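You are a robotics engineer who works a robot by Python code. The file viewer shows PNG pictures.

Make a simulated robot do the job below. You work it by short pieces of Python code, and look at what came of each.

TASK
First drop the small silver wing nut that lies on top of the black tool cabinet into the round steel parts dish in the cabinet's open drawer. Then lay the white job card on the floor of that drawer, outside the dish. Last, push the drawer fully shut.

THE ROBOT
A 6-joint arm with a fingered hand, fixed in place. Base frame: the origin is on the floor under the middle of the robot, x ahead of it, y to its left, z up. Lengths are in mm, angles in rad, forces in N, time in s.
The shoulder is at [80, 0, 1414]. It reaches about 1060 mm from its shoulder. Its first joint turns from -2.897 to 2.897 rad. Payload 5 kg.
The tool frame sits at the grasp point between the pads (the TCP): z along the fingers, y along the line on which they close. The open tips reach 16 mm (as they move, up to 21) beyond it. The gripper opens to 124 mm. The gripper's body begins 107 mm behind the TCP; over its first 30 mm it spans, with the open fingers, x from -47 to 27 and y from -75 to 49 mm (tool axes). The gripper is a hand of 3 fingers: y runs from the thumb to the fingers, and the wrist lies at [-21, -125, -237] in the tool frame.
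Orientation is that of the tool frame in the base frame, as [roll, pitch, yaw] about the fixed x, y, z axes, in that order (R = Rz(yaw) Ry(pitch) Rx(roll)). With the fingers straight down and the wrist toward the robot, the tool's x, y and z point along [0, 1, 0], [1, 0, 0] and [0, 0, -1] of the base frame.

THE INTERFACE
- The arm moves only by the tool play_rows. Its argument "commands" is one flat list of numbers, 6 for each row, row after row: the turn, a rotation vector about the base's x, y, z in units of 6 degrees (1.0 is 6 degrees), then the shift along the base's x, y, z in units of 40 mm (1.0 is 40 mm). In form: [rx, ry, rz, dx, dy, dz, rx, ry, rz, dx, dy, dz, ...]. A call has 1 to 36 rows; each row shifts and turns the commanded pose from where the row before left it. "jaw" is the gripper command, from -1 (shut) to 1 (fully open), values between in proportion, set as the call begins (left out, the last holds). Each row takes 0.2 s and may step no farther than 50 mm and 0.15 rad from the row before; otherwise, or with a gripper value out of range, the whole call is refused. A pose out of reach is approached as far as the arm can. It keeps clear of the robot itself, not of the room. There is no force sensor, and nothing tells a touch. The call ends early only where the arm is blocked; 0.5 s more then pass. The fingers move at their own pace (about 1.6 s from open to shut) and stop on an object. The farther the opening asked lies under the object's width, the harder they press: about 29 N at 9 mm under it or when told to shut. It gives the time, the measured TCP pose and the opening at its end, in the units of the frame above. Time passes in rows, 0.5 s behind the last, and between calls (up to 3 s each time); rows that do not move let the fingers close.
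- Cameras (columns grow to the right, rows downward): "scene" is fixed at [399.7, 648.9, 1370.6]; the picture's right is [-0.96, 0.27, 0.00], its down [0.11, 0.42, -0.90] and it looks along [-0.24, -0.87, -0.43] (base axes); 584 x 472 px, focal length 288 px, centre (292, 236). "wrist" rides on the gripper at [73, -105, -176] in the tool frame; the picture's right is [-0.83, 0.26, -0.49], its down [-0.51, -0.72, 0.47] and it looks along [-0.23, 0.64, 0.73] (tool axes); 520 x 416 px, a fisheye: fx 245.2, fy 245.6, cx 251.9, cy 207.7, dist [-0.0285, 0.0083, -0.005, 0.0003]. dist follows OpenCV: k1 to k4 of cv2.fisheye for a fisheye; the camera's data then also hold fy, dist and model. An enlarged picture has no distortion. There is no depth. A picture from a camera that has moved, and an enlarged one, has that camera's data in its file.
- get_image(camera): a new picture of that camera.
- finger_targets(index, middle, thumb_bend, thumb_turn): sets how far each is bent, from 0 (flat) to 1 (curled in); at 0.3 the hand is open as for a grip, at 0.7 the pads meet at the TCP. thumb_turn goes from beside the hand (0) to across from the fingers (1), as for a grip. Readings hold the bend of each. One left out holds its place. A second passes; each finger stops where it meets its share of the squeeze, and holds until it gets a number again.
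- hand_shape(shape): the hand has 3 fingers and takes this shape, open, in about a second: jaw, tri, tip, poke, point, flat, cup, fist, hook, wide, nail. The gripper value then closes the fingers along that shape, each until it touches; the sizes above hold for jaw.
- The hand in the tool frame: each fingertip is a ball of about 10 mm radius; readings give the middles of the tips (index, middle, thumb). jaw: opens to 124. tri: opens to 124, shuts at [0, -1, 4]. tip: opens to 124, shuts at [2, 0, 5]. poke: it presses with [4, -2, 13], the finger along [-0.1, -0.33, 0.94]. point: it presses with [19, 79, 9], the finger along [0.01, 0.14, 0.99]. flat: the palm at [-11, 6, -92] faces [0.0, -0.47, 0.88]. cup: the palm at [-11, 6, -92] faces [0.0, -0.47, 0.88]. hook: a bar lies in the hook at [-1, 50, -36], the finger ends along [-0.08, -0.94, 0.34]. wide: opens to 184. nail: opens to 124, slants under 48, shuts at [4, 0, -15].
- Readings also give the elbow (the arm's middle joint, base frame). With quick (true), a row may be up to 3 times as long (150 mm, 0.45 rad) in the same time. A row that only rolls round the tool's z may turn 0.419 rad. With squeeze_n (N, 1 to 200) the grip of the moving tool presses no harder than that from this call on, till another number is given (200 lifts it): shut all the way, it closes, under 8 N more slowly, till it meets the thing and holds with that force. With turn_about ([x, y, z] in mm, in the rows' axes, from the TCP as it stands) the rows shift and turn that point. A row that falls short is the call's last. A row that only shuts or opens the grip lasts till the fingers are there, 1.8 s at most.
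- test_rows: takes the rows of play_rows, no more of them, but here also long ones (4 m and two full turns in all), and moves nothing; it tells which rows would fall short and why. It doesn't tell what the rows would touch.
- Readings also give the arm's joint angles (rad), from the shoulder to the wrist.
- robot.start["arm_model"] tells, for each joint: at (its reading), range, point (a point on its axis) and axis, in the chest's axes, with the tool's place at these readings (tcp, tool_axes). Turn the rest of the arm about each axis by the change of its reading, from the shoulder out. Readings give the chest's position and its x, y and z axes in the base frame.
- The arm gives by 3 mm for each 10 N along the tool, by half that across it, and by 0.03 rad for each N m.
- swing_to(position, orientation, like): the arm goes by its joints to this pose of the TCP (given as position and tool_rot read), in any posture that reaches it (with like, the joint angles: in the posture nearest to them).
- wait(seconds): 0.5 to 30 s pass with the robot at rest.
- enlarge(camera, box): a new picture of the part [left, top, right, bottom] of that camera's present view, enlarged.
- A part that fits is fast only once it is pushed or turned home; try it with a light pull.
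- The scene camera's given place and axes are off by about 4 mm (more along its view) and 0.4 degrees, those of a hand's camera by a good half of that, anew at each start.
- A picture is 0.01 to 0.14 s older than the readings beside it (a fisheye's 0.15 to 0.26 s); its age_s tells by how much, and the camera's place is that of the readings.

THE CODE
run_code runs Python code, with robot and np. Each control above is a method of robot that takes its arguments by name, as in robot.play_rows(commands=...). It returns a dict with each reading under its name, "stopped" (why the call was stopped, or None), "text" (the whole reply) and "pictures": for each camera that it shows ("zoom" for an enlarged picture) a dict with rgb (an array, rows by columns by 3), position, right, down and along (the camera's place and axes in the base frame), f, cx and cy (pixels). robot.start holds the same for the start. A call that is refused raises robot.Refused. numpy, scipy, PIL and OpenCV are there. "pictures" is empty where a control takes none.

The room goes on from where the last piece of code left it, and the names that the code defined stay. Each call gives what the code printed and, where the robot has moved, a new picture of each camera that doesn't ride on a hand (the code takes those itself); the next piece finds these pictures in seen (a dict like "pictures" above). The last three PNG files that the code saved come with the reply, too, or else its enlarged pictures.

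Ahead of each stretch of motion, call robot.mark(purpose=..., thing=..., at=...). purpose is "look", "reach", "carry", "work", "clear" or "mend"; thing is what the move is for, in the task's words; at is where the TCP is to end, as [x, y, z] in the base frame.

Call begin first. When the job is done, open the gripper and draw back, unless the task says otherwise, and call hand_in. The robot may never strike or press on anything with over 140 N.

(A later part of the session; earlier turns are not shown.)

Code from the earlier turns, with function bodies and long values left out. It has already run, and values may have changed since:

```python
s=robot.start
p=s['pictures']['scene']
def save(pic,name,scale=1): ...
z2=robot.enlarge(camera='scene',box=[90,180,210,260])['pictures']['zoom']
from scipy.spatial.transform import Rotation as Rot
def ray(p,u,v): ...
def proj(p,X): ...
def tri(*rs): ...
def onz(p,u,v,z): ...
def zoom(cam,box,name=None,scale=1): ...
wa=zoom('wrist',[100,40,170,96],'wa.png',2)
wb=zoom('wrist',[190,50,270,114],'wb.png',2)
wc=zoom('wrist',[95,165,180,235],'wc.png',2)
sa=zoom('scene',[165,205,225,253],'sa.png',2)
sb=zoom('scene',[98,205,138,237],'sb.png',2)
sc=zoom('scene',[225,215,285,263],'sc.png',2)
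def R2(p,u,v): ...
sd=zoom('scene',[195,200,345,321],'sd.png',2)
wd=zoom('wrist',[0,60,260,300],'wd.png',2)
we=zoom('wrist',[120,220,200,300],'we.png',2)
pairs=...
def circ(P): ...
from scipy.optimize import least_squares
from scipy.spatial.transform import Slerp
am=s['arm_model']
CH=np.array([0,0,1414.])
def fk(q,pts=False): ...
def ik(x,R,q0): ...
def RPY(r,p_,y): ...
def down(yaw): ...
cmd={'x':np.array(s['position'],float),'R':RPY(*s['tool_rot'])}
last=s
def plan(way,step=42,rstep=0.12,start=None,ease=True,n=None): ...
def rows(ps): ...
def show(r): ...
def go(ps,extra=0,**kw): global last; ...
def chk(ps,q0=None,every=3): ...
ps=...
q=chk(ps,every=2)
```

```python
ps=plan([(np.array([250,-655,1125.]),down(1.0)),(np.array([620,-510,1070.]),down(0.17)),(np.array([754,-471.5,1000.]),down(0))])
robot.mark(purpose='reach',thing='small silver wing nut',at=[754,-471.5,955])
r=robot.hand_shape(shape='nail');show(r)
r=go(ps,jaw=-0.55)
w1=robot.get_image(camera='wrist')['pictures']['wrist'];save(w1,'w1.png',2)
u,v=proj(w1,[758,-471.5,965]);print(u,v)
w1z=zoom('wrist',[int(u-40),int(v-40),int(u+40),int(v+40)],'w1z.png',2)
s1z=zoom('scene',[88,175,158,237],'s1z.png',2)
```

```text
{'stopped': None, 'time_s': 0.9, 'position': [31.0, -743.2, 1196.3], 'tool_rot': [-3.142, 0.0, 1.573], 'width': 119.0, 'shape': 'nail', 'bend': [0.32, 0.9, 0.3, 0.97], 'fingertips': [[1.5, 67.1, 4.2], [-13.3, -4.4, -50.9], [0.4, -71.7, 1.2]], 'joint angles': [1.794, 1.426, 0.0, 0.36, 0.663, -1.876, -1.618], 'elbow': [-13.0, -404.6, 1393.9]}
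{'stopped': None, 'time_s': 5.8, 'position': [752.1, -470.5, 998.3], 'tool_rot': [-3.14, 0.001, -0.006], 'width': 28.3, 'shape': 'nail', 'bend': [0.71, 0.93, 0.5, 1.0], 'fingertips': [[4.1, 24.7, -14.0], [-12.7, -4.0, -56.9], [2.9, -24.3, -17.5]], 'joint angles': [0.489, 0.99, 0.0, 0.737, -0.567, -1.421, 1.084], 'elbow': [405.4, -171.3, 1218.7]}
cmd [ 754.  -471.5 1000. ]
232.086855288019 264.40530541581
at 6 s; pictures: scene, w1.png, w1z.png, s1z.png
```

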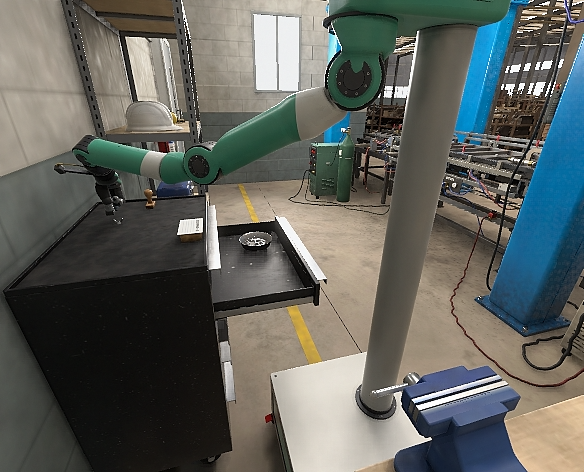

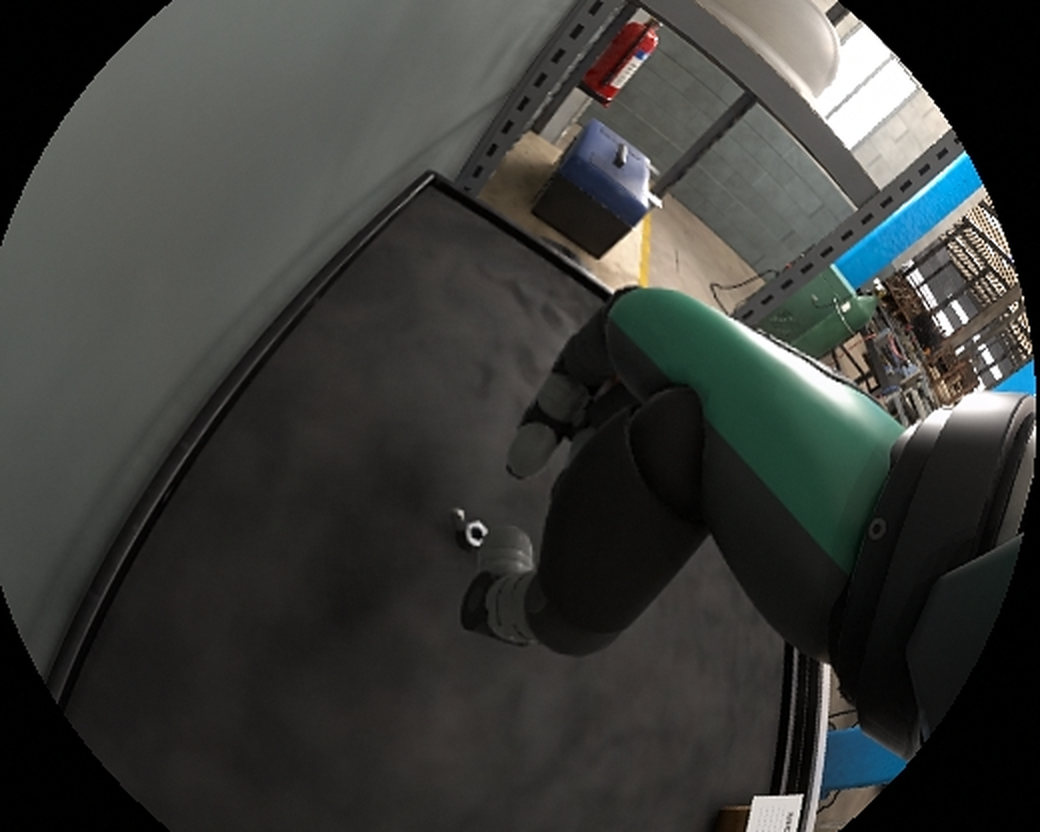

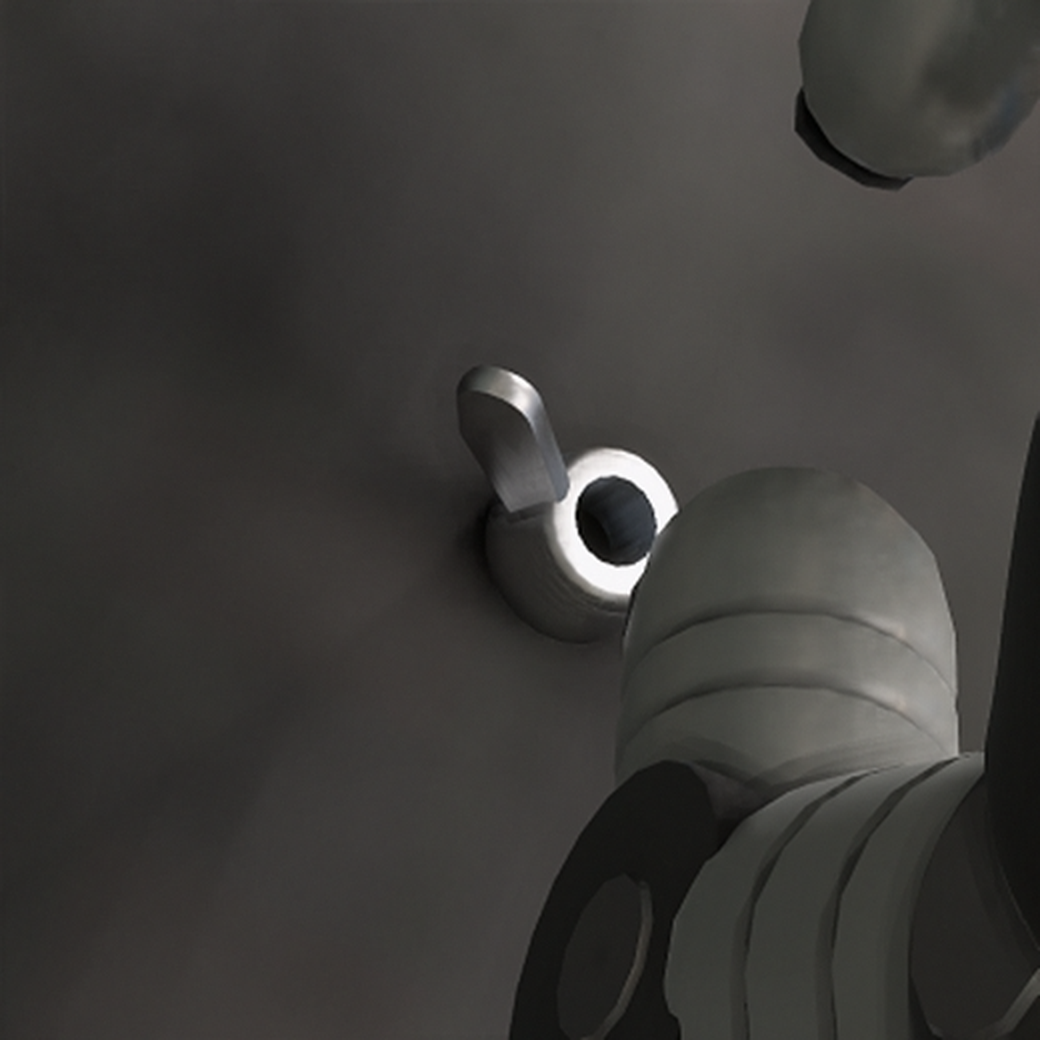

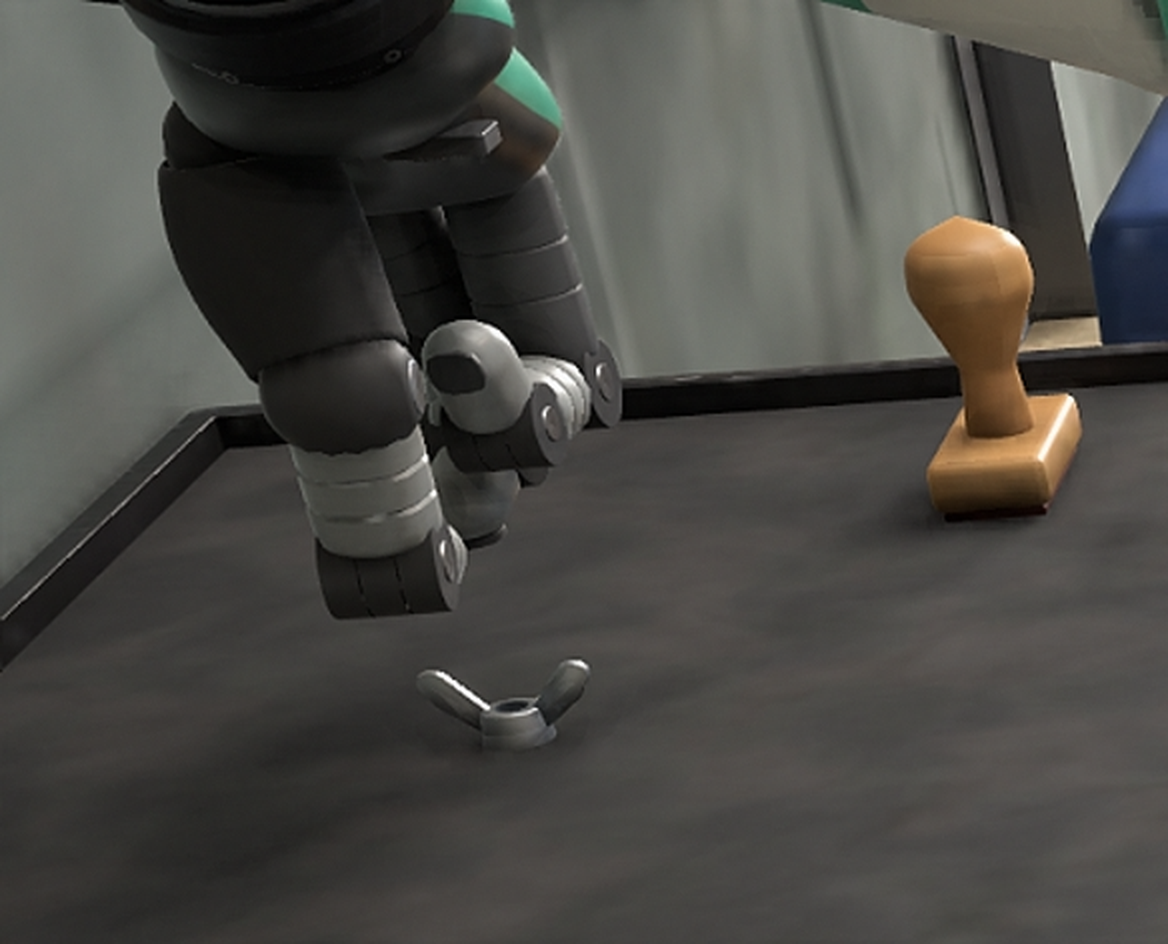

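```python
print(w1z['position'],w1z['f'])
a=R2(w1z,616,520);b=R2(wb,318,378);c=R2(sb,591,484)
print(tri(a,b),tri(a,c),tri(a,b,c))
print([onz(w1z,308,260,z) for z in (957,959,961)])
a=R2(w1z,494,378);print('wing',tri(a,R2(wb,346,327)),tri(a,R2(sb,435,416)))
print('base',[onz(w1z,u/2,v/2,951.5) for u,v in [(486,540),(520,612),(580,642)]])
def tips(r):
    R=RPY(*r['tool_rot']);return (np.array(r['fingertips'])@R.T+r['position']).round(1)
print(tips(last))
for t in tips(last): print(proj(w1z,t)*2,proj(s1z,t)*2)
```

```text
[ 825.8 -366.  1174.8] 1449.0
(array([ 750.7, -473.7,  964.1]), [0.8, 0.8]) (array([ 753.8, -471. ,  962. ]), [4.3, 4.3]) (array([ 754.2, -472.3,  961.9]), [4.3, 1.5, 4.5])
[array([ 748. , -476.4,  957. ]), array([ 748.7, -475.4,  959. ]), array([ 749.4, -474.4,  961. ])]
wing (array([ 767.5, -473.2,  974.2]), [0.4, 0.4]) (array([ 770.1, -472.6,  971.7]), [3.5, 3.5])
base [array([ 756.6, -471.9,  951.5]), array([ 751.6, -467.6,  951.5]), array([ 745.6, -467.6,  951.5])]
[[ 756.1 -495.2 1012.3]
 [ 739.5 -466.5 1055.2]
 [ 755.2 -446.2 1015.8]]
[930.6208162   40.40288605] [487.79408229 466.76331533]
[1433.26808102  256.45597   ] [486.07681381 326.20340476]
[796.43674374 622.74399879] [432.60088551 520.56303101]
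at 6 s; pictures: none, as the robot has not moved
```

```python
s1f=zoom('scene',[104,188,132,211],'s1f.png',2)
w1c=zoom('wrist',[350,380,420,416],'w1c.png',2)
w1d=zoom('wrist',[190,70,250,120],'w1d.png',2)
for t in tips(last): print(proj(s1f,t)*2, 10*2*s1f['f']/((t-s1f['position'])@s1f['along']))
```

```text
[541.72315599 668.93984916] 86.6787519210544
[538.11398158 373.52579983] 90.01973865432318
[425.72389497 782.01043805] 90.40863958350249
at 6 s; pictures: s1f.png, w1c.png, w1d.png
```

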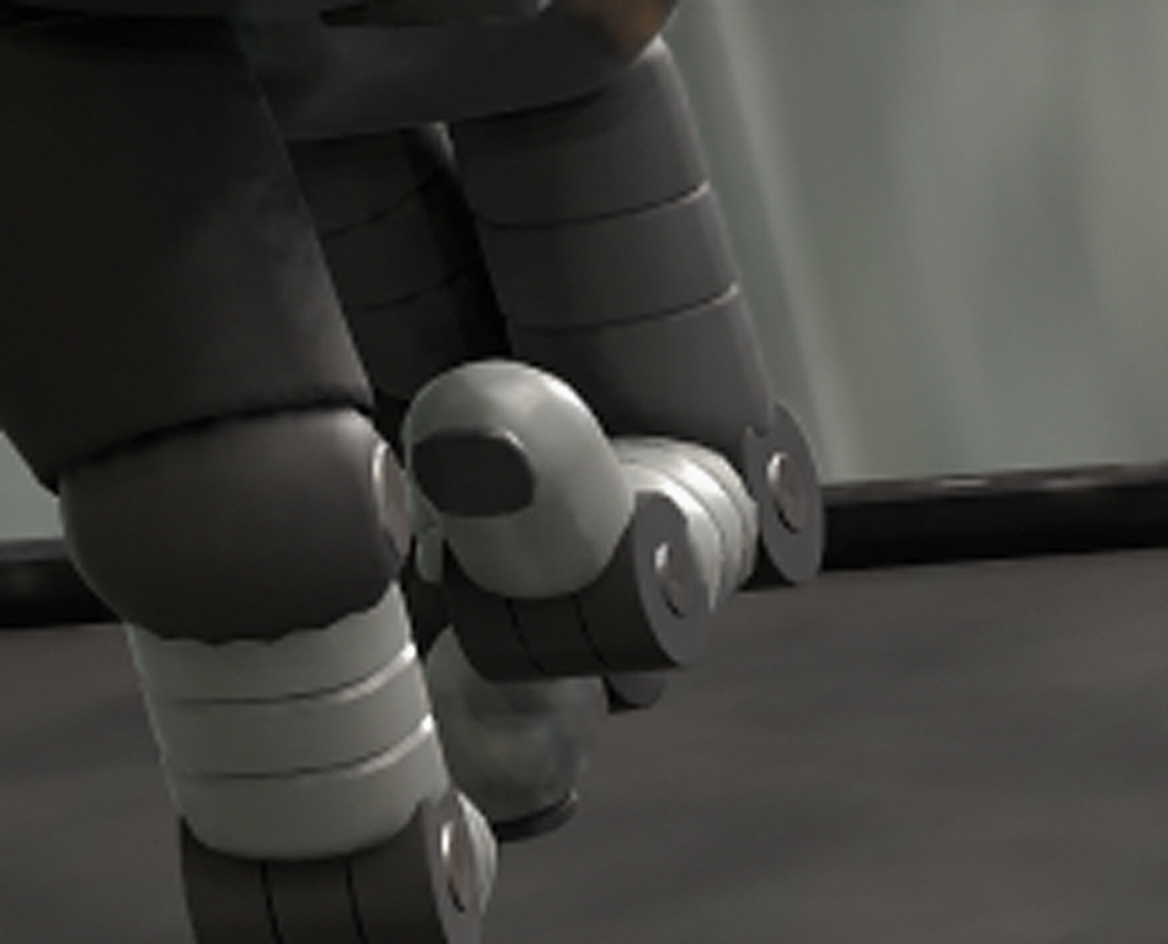

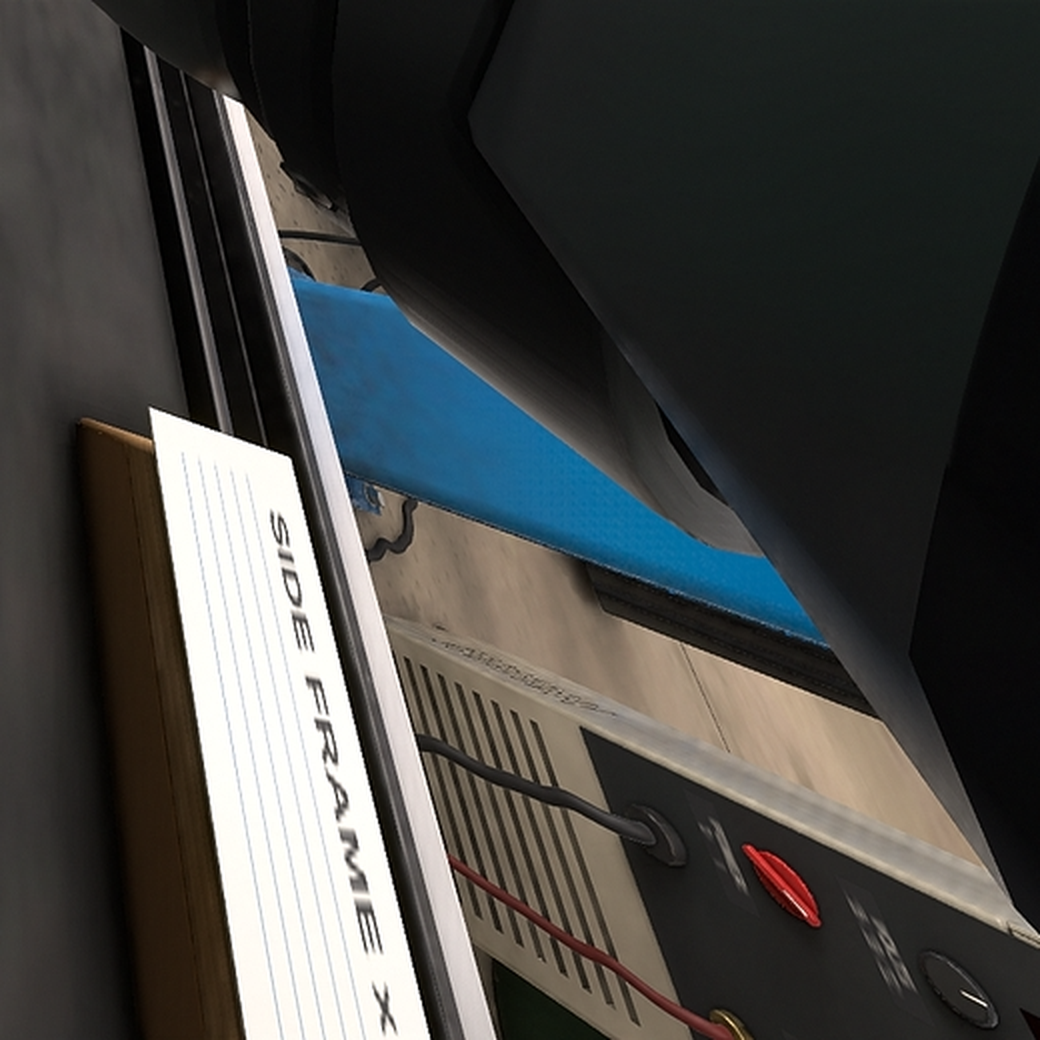

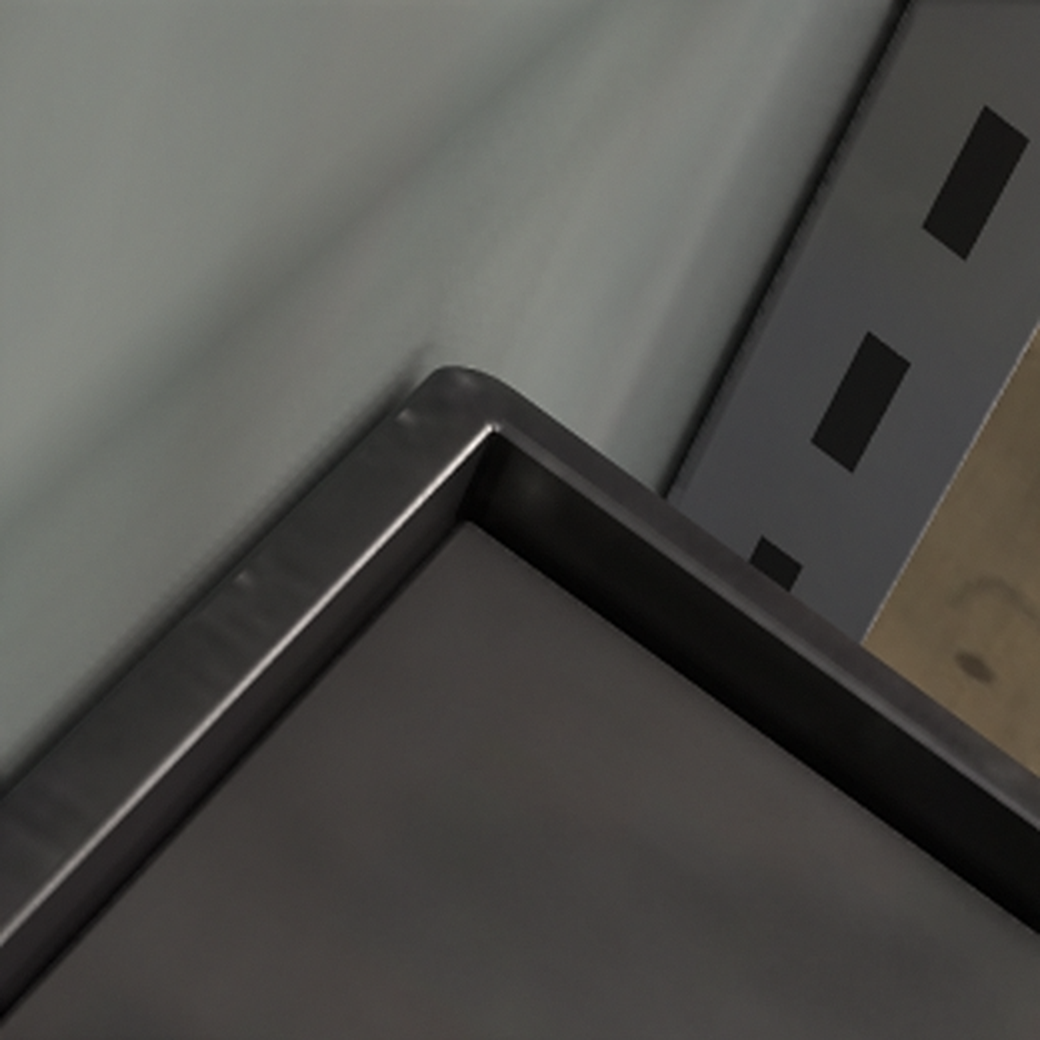

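```python
obs={
'cNL':[(sa,731,538),(wa,250,439)],
'cFL':[(sa,238,585),(wa,447,386)],
'cNR':[(sa,736,261),(wa,700,747),(w1c,291,459)],
'cFR':[(sa,297,300),(wa,851,671),(w1c,149,407)],
'hole':[(sb,591,484),(wb,318,378),(w1z,616,520)],
'wfar':[(sb,435,416),(wb,346,327),(w1z,494,378)],
'wnear':[(sb,714,397),(wb,301,357)],
'dw':[(sc,517,487),(wc,724,594)],
'dn':[(sc,450,541),(wc,682,500)],
'dn2':[(sc,645,473),(wc,660,676)],
'sp1':[(sc,38,769),(wc,705,233)],
'sp3':[(sc,1014,738),(wc,60,682)],
'sp4':[(sd,436,499),(wc,145,215)],
'sp5':[(sd,297,525),(wc,297,48)],
'blk':[(sa,712,685),(wa,316,570)],
'hR':[(sd,700,137),(we,514,727)],
'fRo':[(sd,641,125),(we,712,621)],
'cabcorner':[(s1z,221,447),(w1d,468,521)],
}
known=[(s1f,500,450,tips(last)[1],.8),(s1f,503,735,tips(last)[0],1.2),(w1z,791,625,tips(last)[2],.6),(w1z,930,45,tips(last)[0],.8)]
def camid(p_):
    return 'scene' if abs(p_['position'][1]-648.9)<1 else tuple(np.round(p_['position'],1))
def corr(p_,E):
    cid=camid(p_);B=np.array([p_['right'],p_['down'],p_['along']]).T
    e=E['scene'] if cid=='scene' else E['wrist']
    B2=B@Rot.from_rotvec(e[3:]).as_matrix();pos=p_['position']+B@e[:3]
    if cid!='scene' and cid in E:
        B2=Rot.from_rotvec(E[cid][3:]).as_matrix()@B2;pos=pos+E[cid][:3]
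    q=dict(p_);q['position']=pos;q['right'],q['down'],q['along']=B2.T;return q
def BA(obs,known,same=(),verbose=True):
    names=list(obs);cams=['scene','wrist']+sorted({camid(o[0]) for v in obs.values() for o in v}-{'scene'})
    X0=np.array([tri(*[R2(*o[:3]) for o in obs[n]])[0] for n in names])
    sig={'scene':np.r_[3,3,5,[np.radians(.35)]*3],'wrist':np.r_[1.5,1.5,2.5,[np.radians(.2)]*3]}
    S=np.array([sig.get(c,np.r_[.5,.5,.5,.0015,.0015,.0015]) for c in cams])
    def un(v):
        return {c:v[6*i:6*i+6]*S[i] for i,c in enumerate(cams)},dict(zip(names,v[6*len(cams):].reshape(-1,3)))
    def res(v):
        E,X=un(v);out=list(v[:6*len(cams)])
        for n in names:
            for o in obs[n]:
                o_,d=R2(corr(o[0],E),o[1],o[2]);dist=np.linalg.norm(X[n]-o_)
                out+=list(np.cross(X[n]-o_,d)/max(.25,dist*0.0005))
        for p_,u,v_,P,sg in known:
            o_,d=R2(corr(p_,E),u,v_);out+=list(np.cross(P-o_,d)/sg)
        for g in same:
            zs=np.array([X[n][2] for n in g]);out+=list((zs-zs.mean())/.3)
        return np.array(out)
    r=least_squares(res,np.r_[np.zeros(6*len(cams)),X0.ravel()],loss='soft_l1')
    E,X=un(r.x);C=np.sqrt(np.diag(np.linalg.inv(r.jac.T@r.jac)))[6*len(cams):].reshape(-1,3)
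    if verbose:
        for c in cams: print(c,E[c][:3].round(1),np.degrees(E[c][3:]).round(2))
        for i,n in enumerate(names): print(n,X[n].round(1),C[i].round(1))
        print('cost',r.cost,np.abs(r.fun).max())
    return E,X
same=[('cNL','cFL','cNR','cFR'),('sp1','sp3','sp4','sp5'),('blk','cabcorner'),('wfar','wnear')]
E,X=BA(obs,known,same)
print('base',[onz(corr(w1z,E),u/2,v/2,X['blk'][2]) for u,v in [(486,540),(520,612),(580,642)]])
print('base',[onz(corr(sb,E),u/2,v/2,X['blk'][2]) for u,v in [(535,555),(600,569),(677,535)]])
```

```text
scene [0.2 0.1 3. ] [ 0.61  0.14 -0.26]
wrist [ 0.4 -0.4 -2.4] [ 0.08 -0.03  0.  ]
(np.float64(-75.4), np.float64(-670.8), np.float64(1371.2)) [-0.  0.  0.] [ 0.04 -0.02 -0.05]
(np.float64(825.8), np.float64(-366.0), np.float64(1174.8)) [-0.  -0.   0.1] [0.01 0.03 0.06]
cNL [ 449.  -236.6  990.5] [0.9 1.3 0.9]
cFL [ 525.1 -236.5  990.6] [0.9 1.2 0.9]
cNR [ 449.1 -364.   990.5] [0.8 1.  0.9]
cFR [ 525.2 -364.1  990.7] [0.7 1.  0.9]
hole [ 751.5 -471.9  967. ] [0.5 0.8 1. ]
wfar [ 768.4 -472.3  977.2] [0.6 0.8 1. ]
wnear [ 735.1 -470.6  977.3] [0.8 1.  1. ]
dw [ 254.6 -583.3  779.1] [1.1 1.  1.5]
dn [ 274.4 -558.9  778.8] [1.1 1.1 1.5]
dn2 [ 223.5 -583.   779.2] [1.1 1.1 1.5]
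sp1 [ 375.1 -510.2  756.7] [1.  1.1 1.2]
sp3 [ 157.7 -468.5  756.6] [1.1 1.2 1.2]
sp4 [ 284.2 -398.9  756.6] [1.  1.3 1.2]
sp5 [ 358.2 -391.   756.6] [1.  1.2 1.2]
blk [ 456.3 -246.9  960.1] [0.9 1.3 0.9]
hR [  64.7 -692.2  831.7] [1.2 1.1 2. ]
fRo [  99.3 -716.7  834.5] [1.2 1.1 2. ]
cabcorner [ 888.  -729.9  960.1] [1.  2.2 1. ]
cost 11.947191768905341 2.171962623077952
base [array([ 759.2, -468.1,  960.1]), array([ 754.3, -463.9,  960.1]), array([ 748.5, -464. ,  960.1])]
base [array([ 758.4, -466.6,  960.1]), array([ 749.3, -459.6,  960.1]), array([ 742.9, -469.4,  960.1])]
at 6 s; pictures: none, as the robot has not moved
```

```python
tgt=cmd['x']+np.array([747.8,-471.9,959.5])-np.array(last['position'])
ps=plan([(np.r_[tgt[:2],985.],down(-0.015)),(tgt,down(-0.02))],step=12)
r=go(ps);print(tips(r))
u,v=proj(robot.get_image(camera='wrist')['pictures']['wrist'],[751.5,-472,967])
w2z=zoom('wrist',[int(u-40),int(v-40),int(u+40),int(v+40)],'w2z.png',2)
s2z=zoom('scene',[102,203,138,232],'s2z.png',2)
```

```text
{'stopped': None, 'time_s': 7.4, 'position': [749.8, -473.2, 959.1], 'tool_rot': [-3.139, 0.003, -0.017], 'width': 28.3, 'shape': 'nail', 'bend': [0.71, 0.93, 0.5, 1.0], 'fingertips': [[4.1, 24.7, -14.0], [-12.7, -4.0, -56.9], [2.9, -24.3, -17.5]], 'joint angles': [0.494, 0.988, 0.0, 0.634, -0.579, -1.335, 1.15], 'elbow': [406.3, -176.0, 1220.7]}
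cmd [ 749.7 -472.9  961.2]
[[ 753.5 -498.   973. ]
 [ 737.3 -469.1 1016. ]
 [ 753.2 -449.   976.7]]
at 7 s; pictures: scene, w2z.png, s2z.png
```

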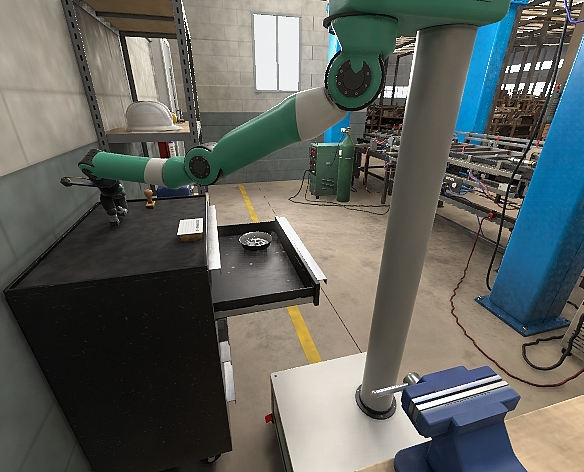

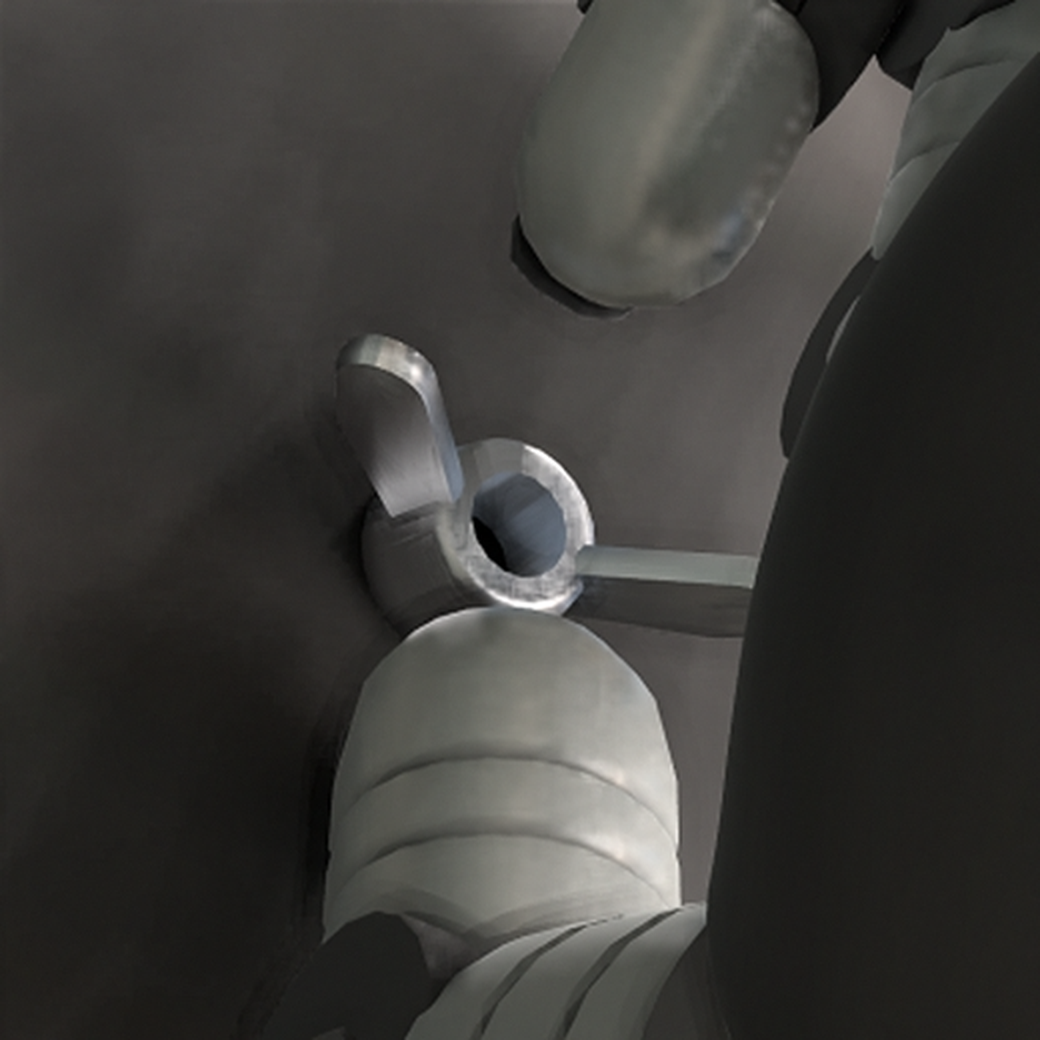

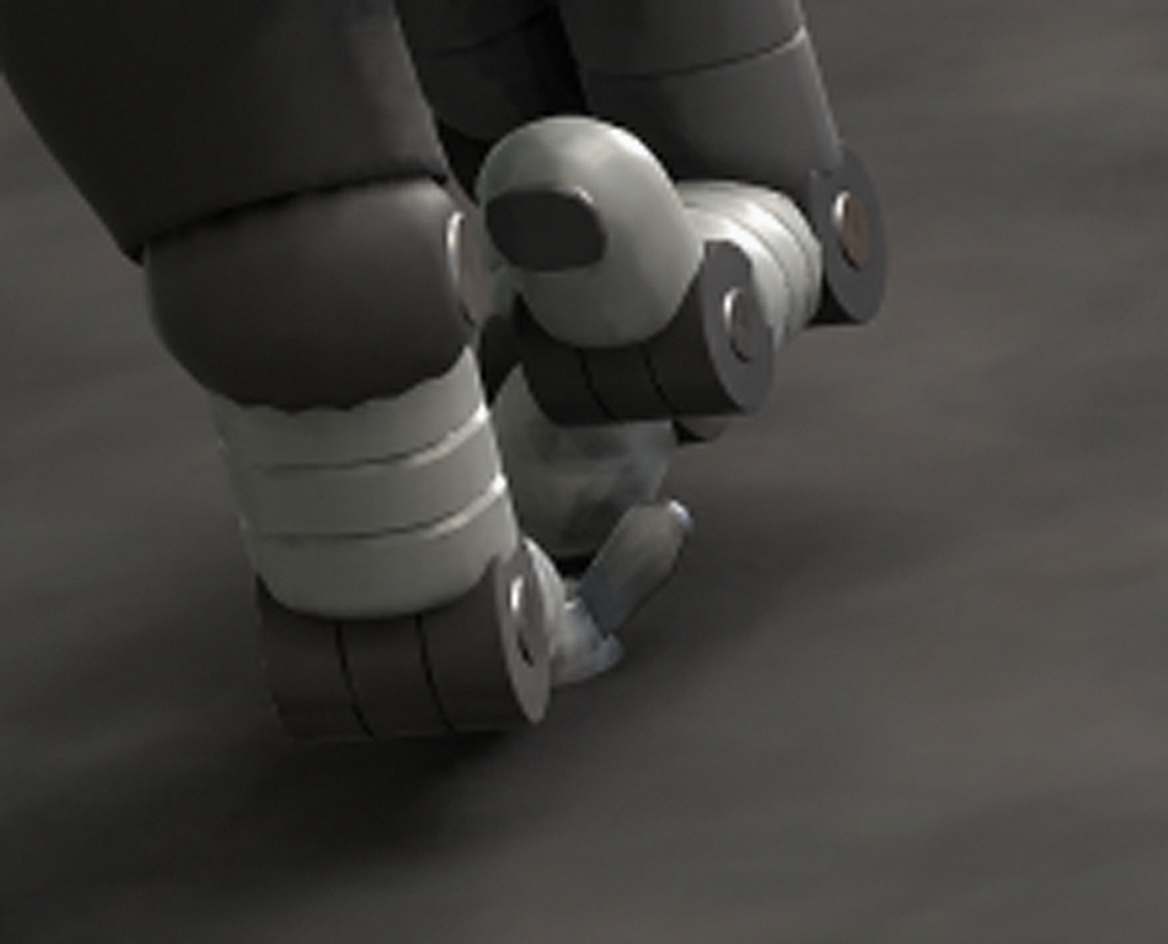

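```python
obs['hole'].append((w2z,519,524));obs['wfar'].append((w2z,382,348))
known.append((s2z,577,190,tips(last)[1],.8))
E,X=BA(obs,known,same)
for t in tips(last): print(proj(corr(w2z,E),t)*2,proj(corr(s2z,E),t)*2)
```

```text
scene [-0.1 -0.   2.1] [ 0.61  0.15 -0.27]
wrist [ 0.4 -1.  -2.7] [ 0.07 -0.05  0.01]
(np.float64(-75.4), np.float64(-670.8), np.float64(1371.2)) [-0.  0.  0.] [ 0.04 -0.02 -0.05]
(np.float64(822.5), np.float64(-370.3), np.float64(1134.9)) [ 0.2 -0.4  0.1] [-0.04 -0.01  0.02]
(np.float64(825.8), np.float64(-366.0), np.float64(1174.8)) [-0.2  0.3 -0. ] [0.06 0.04 0.04]
cNL [ 449.3 -236.1  990.8] [0.9 1.3 0.8]
cFL [ 525.5 -236.   991. ] [0.9 1.2 0.8]
cNR [ 449.4 -363.6  990.9] [0.8 1.  0.7]
cFR [ 525.6 -363.7  991.1] [0.8 1.  0.7]
hole [ 751.7 -471.4  967.3] [0.5 0.7 0.8]
wfar [ 768.6 -471.9  977.5] [0.5 0.7 0.8]
wnear [ 735.4 -470.1  977.6] [0.8 1.  0.8]
dw [ 254.8 -582.8  779.5] [1.1 1.  1.4]
dn [ 274.6 -558.5  779.2] [1.1 1.  1.4]
dn2 [ 223.6 -582.5  779.6] [1.1 1.  1.5]
sp1 [ 375.3 -509.8  757. ] [1.1 1.1 1.1]
sp3 [ 157.8 -468.   757. ] [1.1 1.2 1.2]
sp4 [ 284.4 -398.4  757. ] [1.1 1.3 1.1]
sp5 [ 358.4 -390.5  757. ] [1.  1.2 1.1]
blk [ 456.6 -246.4  960.5] [0.9 1.3 0.8]
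hR [  64.9 -691.7  832.1] [1.2 1.  2. ]
fRo [  99.5 -716.2  834.9] [1.2 1.  2. ]
cabcorner [ 888.  -729.   960.5] [1.  2.2 0.9]
cost 14.796331878572495 2.3934136156325043
[626.49798381 173.26395   ] [561.18471913 470.59393765]
[1137.13782853  395.49311982] [560.28435352 191.97221078]
[485.37961817 773.52249997] [443.75972177 593.00008542]
at 7 s; pictures: none, as the robot has not moved
```

```python
t=cmd['x']+np.array([-0.9,2.0,-3.6])
r=go(plan([(t,cmd['R'])],n=2,ease=False))
r=robot.play_rows(commands=[0.]*6,jaw=-1,squeeze_n=5);last=r;show(r)
w3z=zoom('wrist',[int(u-40),int(v-40),int(u+40),int(v+40)],'w3z.png',2)
s3z=zoom('scene',[102,203,138,232],'s3z.png',2)
```

```text
{'stopped': None, 'time_s': 8.2, 'position': [748.5, -471.7, 955.5], 'tool_rot': [-3.139, 0.001, -0.017], 'width': 28.3, 'shape': 'nail', 'bend': [0.71, 0.93, 0.5, 1.0], 'fingertips': [[4.1, 24.7, -14.0], [-12.7, -4.0, -56.9], [2.9, -24.3, -17.5]], 'joint angles': [0.49, 0.974, 0.0, 0.653, -0.579, -1.34, 1.15], 'elbow': [401.4, -171.8, 1213.4]}
cmd [ 748.8 -470.9  957.6]
{'stopped': None, 'time_s': 9.9, 'position': [748.4, -471.8, 955.9], 'tool_rot': [-3.139, 0.001, -0.017], 'width': 4.7, 'shape': 'nail', 'bend': [0.75, 0.96, 0.5, 1.0], 'fingertips': [[6.2, 10.8, -13.9], [-12.5, -5.4, -63.6], [3.4, -16.0, -17.1]], 'joint angles': [0.49, 0.974, 0.0, 0.653, -0.579, -1.34, 1.148], 'elbow': [401.4, -171.8, 1213.4]}
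at 10 s; pictures: scene, w3z.png, s3z.png
```

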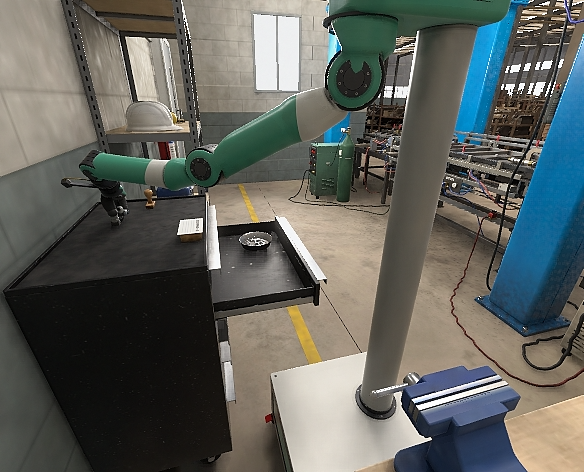

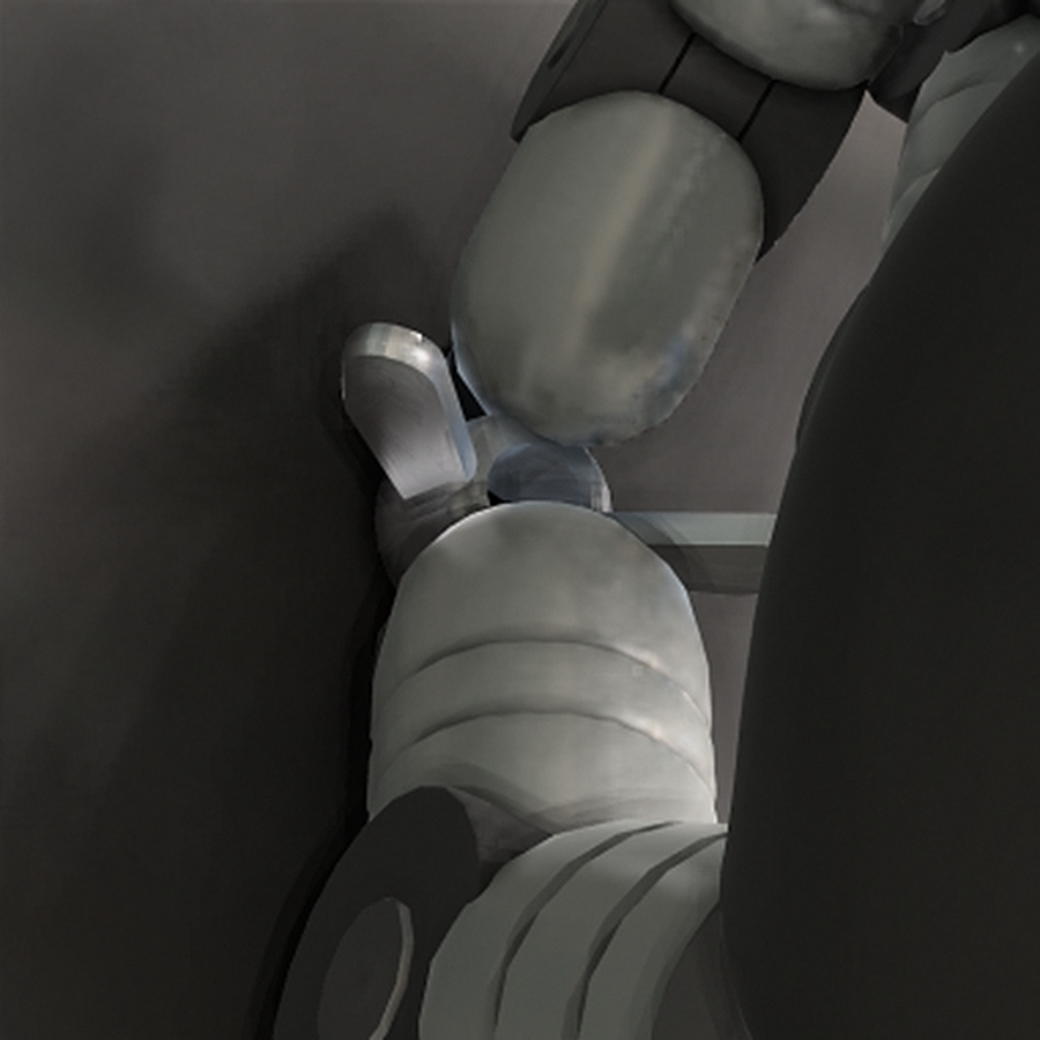

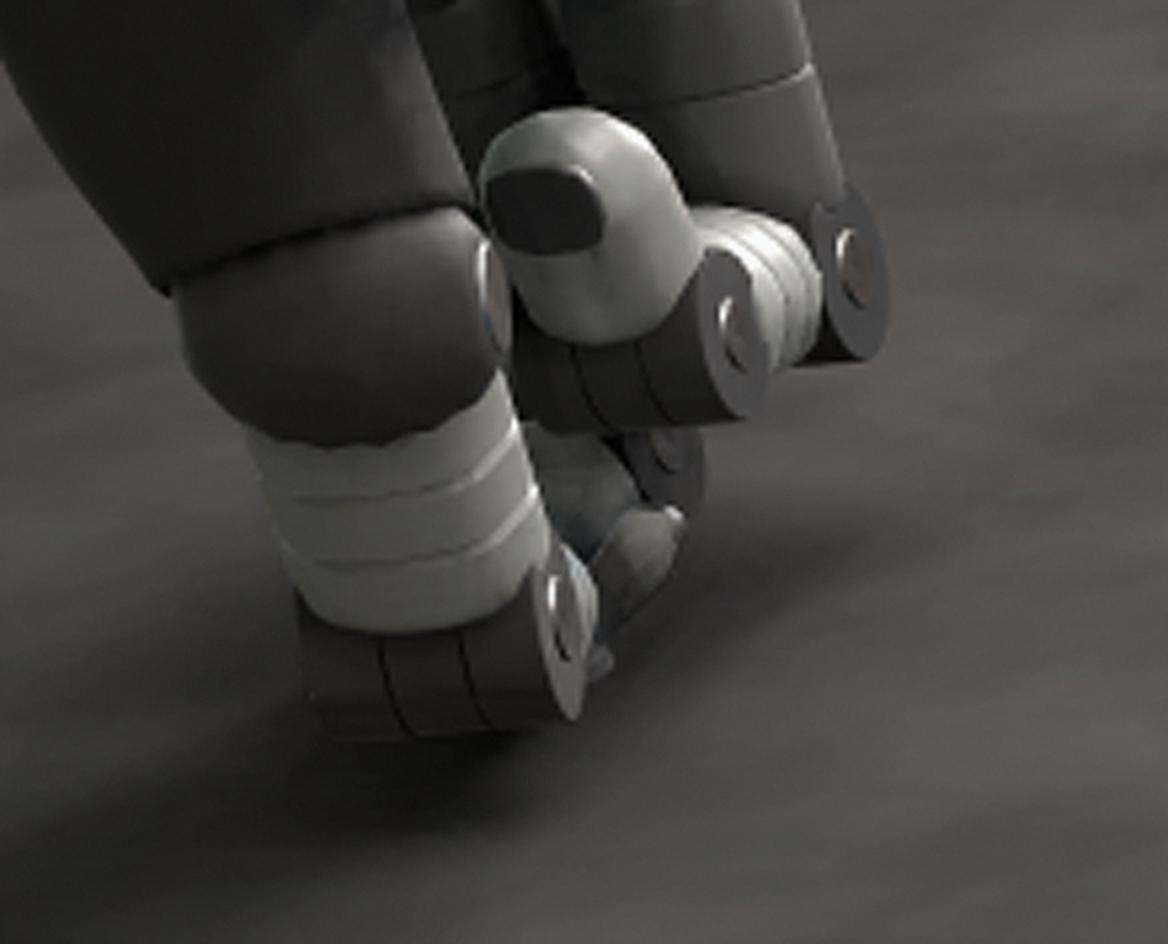

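```python
robot.mark(purpose='carry',thing='small silver wing nut',at=[240,-530,790])
r=go(plan([(cmd['x']+[0,0,40],cmd['R'])],n=5,ease=False))
w4z=zoom('wrist',[int(u-40),int(v-40),int(u+40),int(v+40)],'w4z.png',2)
s4z=zoom('scene',[98,197,138,229],'s4z.png',2)
```

```text
{'stopped': None, 'time_s': 11.4, 'position': [748.3, -470.9, 994.4], 'tool_rot': [-3.139, 0.0, -0.027], 'width': 4.3, 'shape': 'nail', 'bend': [0.75, 0.99, 0.5, 1.0], 'fingertips': [[6.2, 9.8, -13.4], [-13.1, -4.2, -67.6], [2.6, -17.0, -16.0]], 'joint angles': [0.49, 0.983, 0.0, 0.744, -0.572, -1.428, 1.103], 'elbow': [405.6, -176.7, 1215.6]}
cmd [ 748.8 -470.9  997.6]
at 11 s; pictures: scene, w4z.png, s4z.png
```

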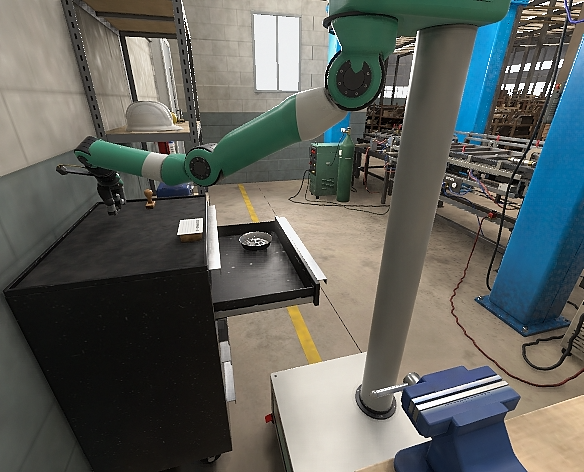

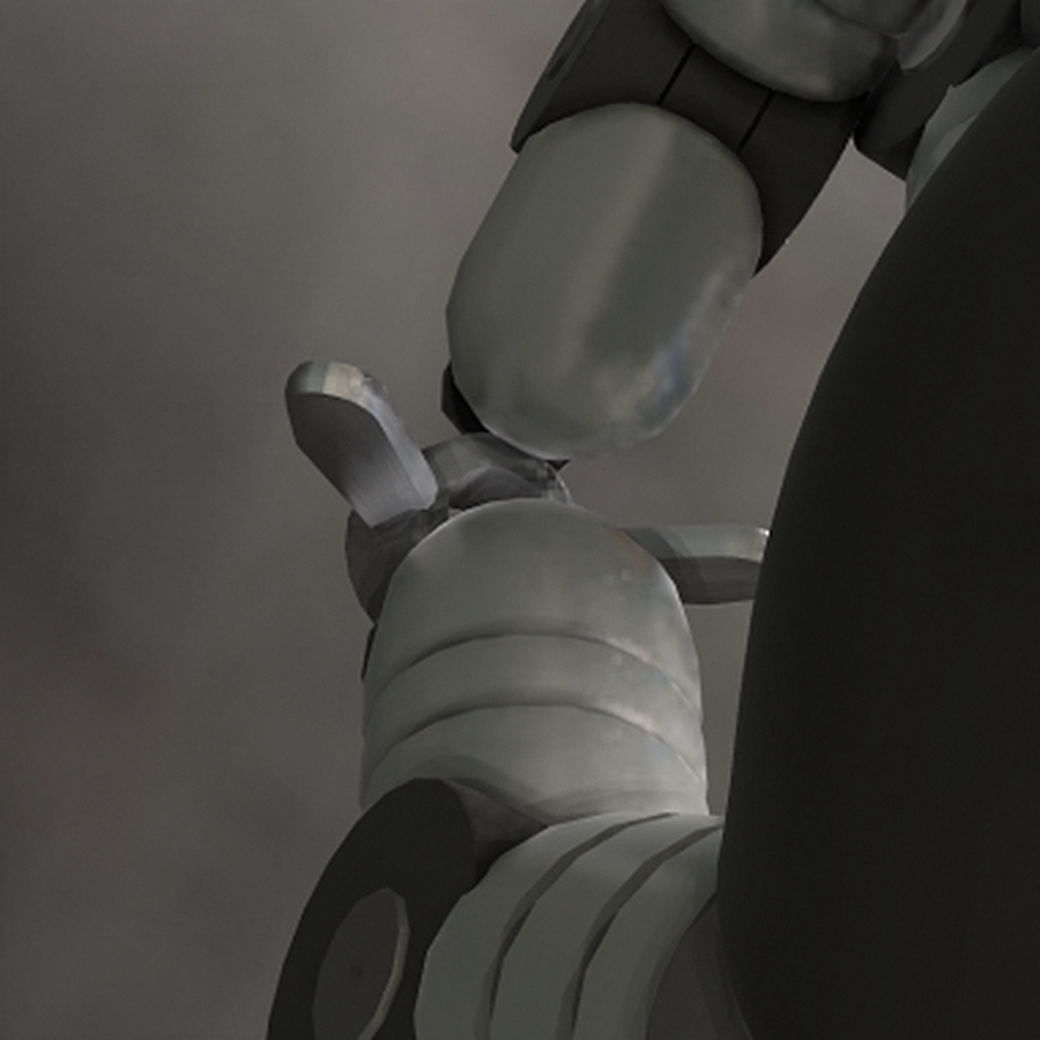

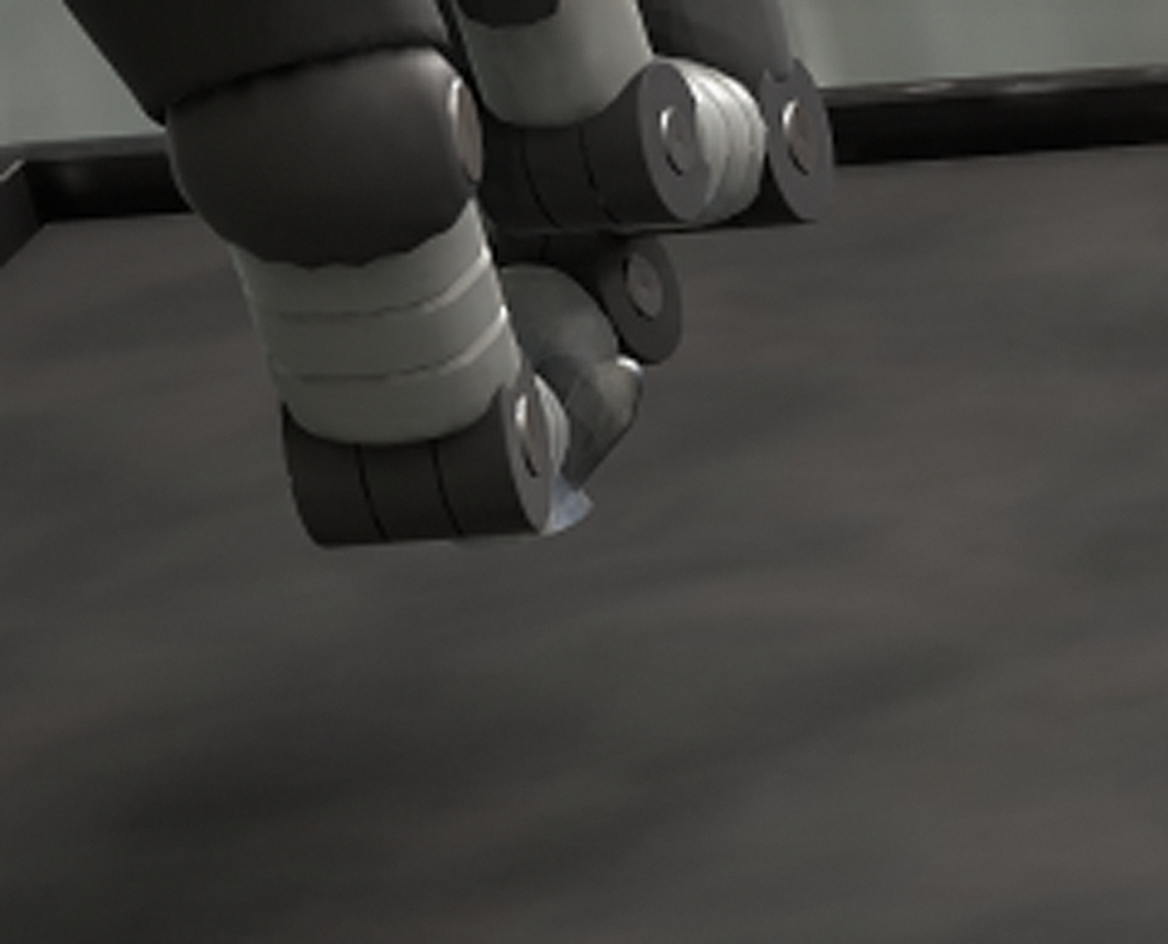

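```python
for z in (795,798,801):
    a=[onz(corr(sc,E),u_/2,v_/2,z) for u_,v_ in [(278,485),(917,457),(620,331),(600,610),(400,367),(800,352)]]
    b=[onz(corr(wc,E),u_/2,v_/2,z) for u_,v_ in [(252,535),(886,570),(545,303),(595,798),(340,370),(800,740)]]
    print(z,circ(a),circ(b))
W=corr(wc,E)
for n,(u_,v_,z) in dict(bolthead=(503,525,780),boltend=(683,623,776),tilt=(503,620,778),washer=(528,697,773),washer2=(561,472,773),nutA=(436,605,779),nutB=(450,504,779),free=(590,645,771),free2=(620,530,771)).items(): print(n,onz(W,u_/2,v_/2,z))
ps=plan([(np.array([690,-478,1018.]),down(0.05)),(np.array([420,-520,1015.]),down(0.65)),(np.array([270,-550,930.]),down(1.1)),(np.array([234,-556,840.]),down(1.3))],step=34,rstep=.09)
ps2=plan([(np.array([234,-556,793.]),down(1.3))],start=ps[-1],step=14)
chk(ps+ps2[1:]);print(len(ps),len(ps2))
print(robot.test_rows(commands=rows(ps+ps2[1:]))['text'])
```

```text
795 (array([ 237.7, -558.7]), np.float64(76.6)) (array([ 241.4, -550.1]), np.float64(75.6))
798 (array([ 238.6, -552.4]), np.float64(76.2)) (array([ 239.7, -550.7]), np.float64(75.2))
801 (array([ 239.4, -546.1]), np.float64(75.8)) (array([ 238.1, -551.4]), np.float64(74.8))
bolthead [ 240.8 -527.2  780. ]
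boltend [ 242.8 -578.4  776. ]
tilt [ 217.4 -542.3  778. ]
washer [ 203.8 -558.4  773. ]
washer2 [ 267.4 -527.8  773. ]
nutA [ 211.8 -527.5  779. ]
nutB [ 239.3 -513.4  779. ]
free [ 226.4 -562.   771. ]
free2 [ 261.5 -549.2  771. ]
0 [ 749. -471.  998.] [ 0.49  0.98  0.    0.75 -0.57 -1.43  1.1 ] elb [ 404. -172. 1216.] wr [ 730. -346. 1235.] 0.0 []
3 [ 683. -479. 1018.] [ 0.56  0.78  0.    1.19 -0.51 -1.56  0.84] elb [ 352. -169. 1148.] wr [ 653. -356. 1255.] 0.0 []
6 [ 583. -493. 1018.] [ 0.7   0.57  0.    1.58 -0.34 -1.59  0.48] elb [ 276. -166. 1086.] wr [ 527. -380. 1255.] 0.0 []
9 [ 482. -509. 1016.] [ 0.9   0.43  0.    1.81 -0.1  -1.61  0.12] elb [ 210. -165. 1054.] wr [ 403. -411. 1254.] 0.0 []
12 [ 387. -526. 1009.] [ 1.14  0.37  0.    1.9   0.18 -1.64 -0.24] elb [ 158. -169. 1041.] wr [ 287. -449. 1247.] 0.0 []
15 [ 295. -545.  957.] [ 1.37  0.33  0.    1.8   0.45 -1.63 -0.66] elb [ 114. -168. 1034.] wr [ 179. -495. 1194.] 0.0 []
18 [ 244. -555.  879.] [ 1.5   0.33  0.    1.57  0.58 -1.6  -1.04] elb [  93. -172. 1035.] wr [ 119. -532. 1116.] 0.0 []
21 [ 234. -556.  836.] [ 1.52  0.34  0.    1.44  0.61 -1.55 -1.19] elb [  89. -175. 1036.] wr [ 108. -543. 1074.] 0.0 []
24 [ 234. -556.  805.] [ 1.52  0.34  0.    1.36  0.61 -1.48 -1.24] elb [  89. -174. 1035.] wr [ 108. -543. 1043.] 0.0 []
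26 [ 234. -556.  793.] [ 1.52  0.34  0.    1.33  0.61 -1.46 -1.26] elb [  89. -174. 1035.] wr [ 108. -543. 1030.] 0.0 []
21 7
every row is in reach
fingertips at the last pose, as now bent (base frame): [[245.0, -553.0, 806.0], [226.0, -568.0, 860.0], [218.0, -549.0, 808.0]]
at 11 s; pictures: scene
```

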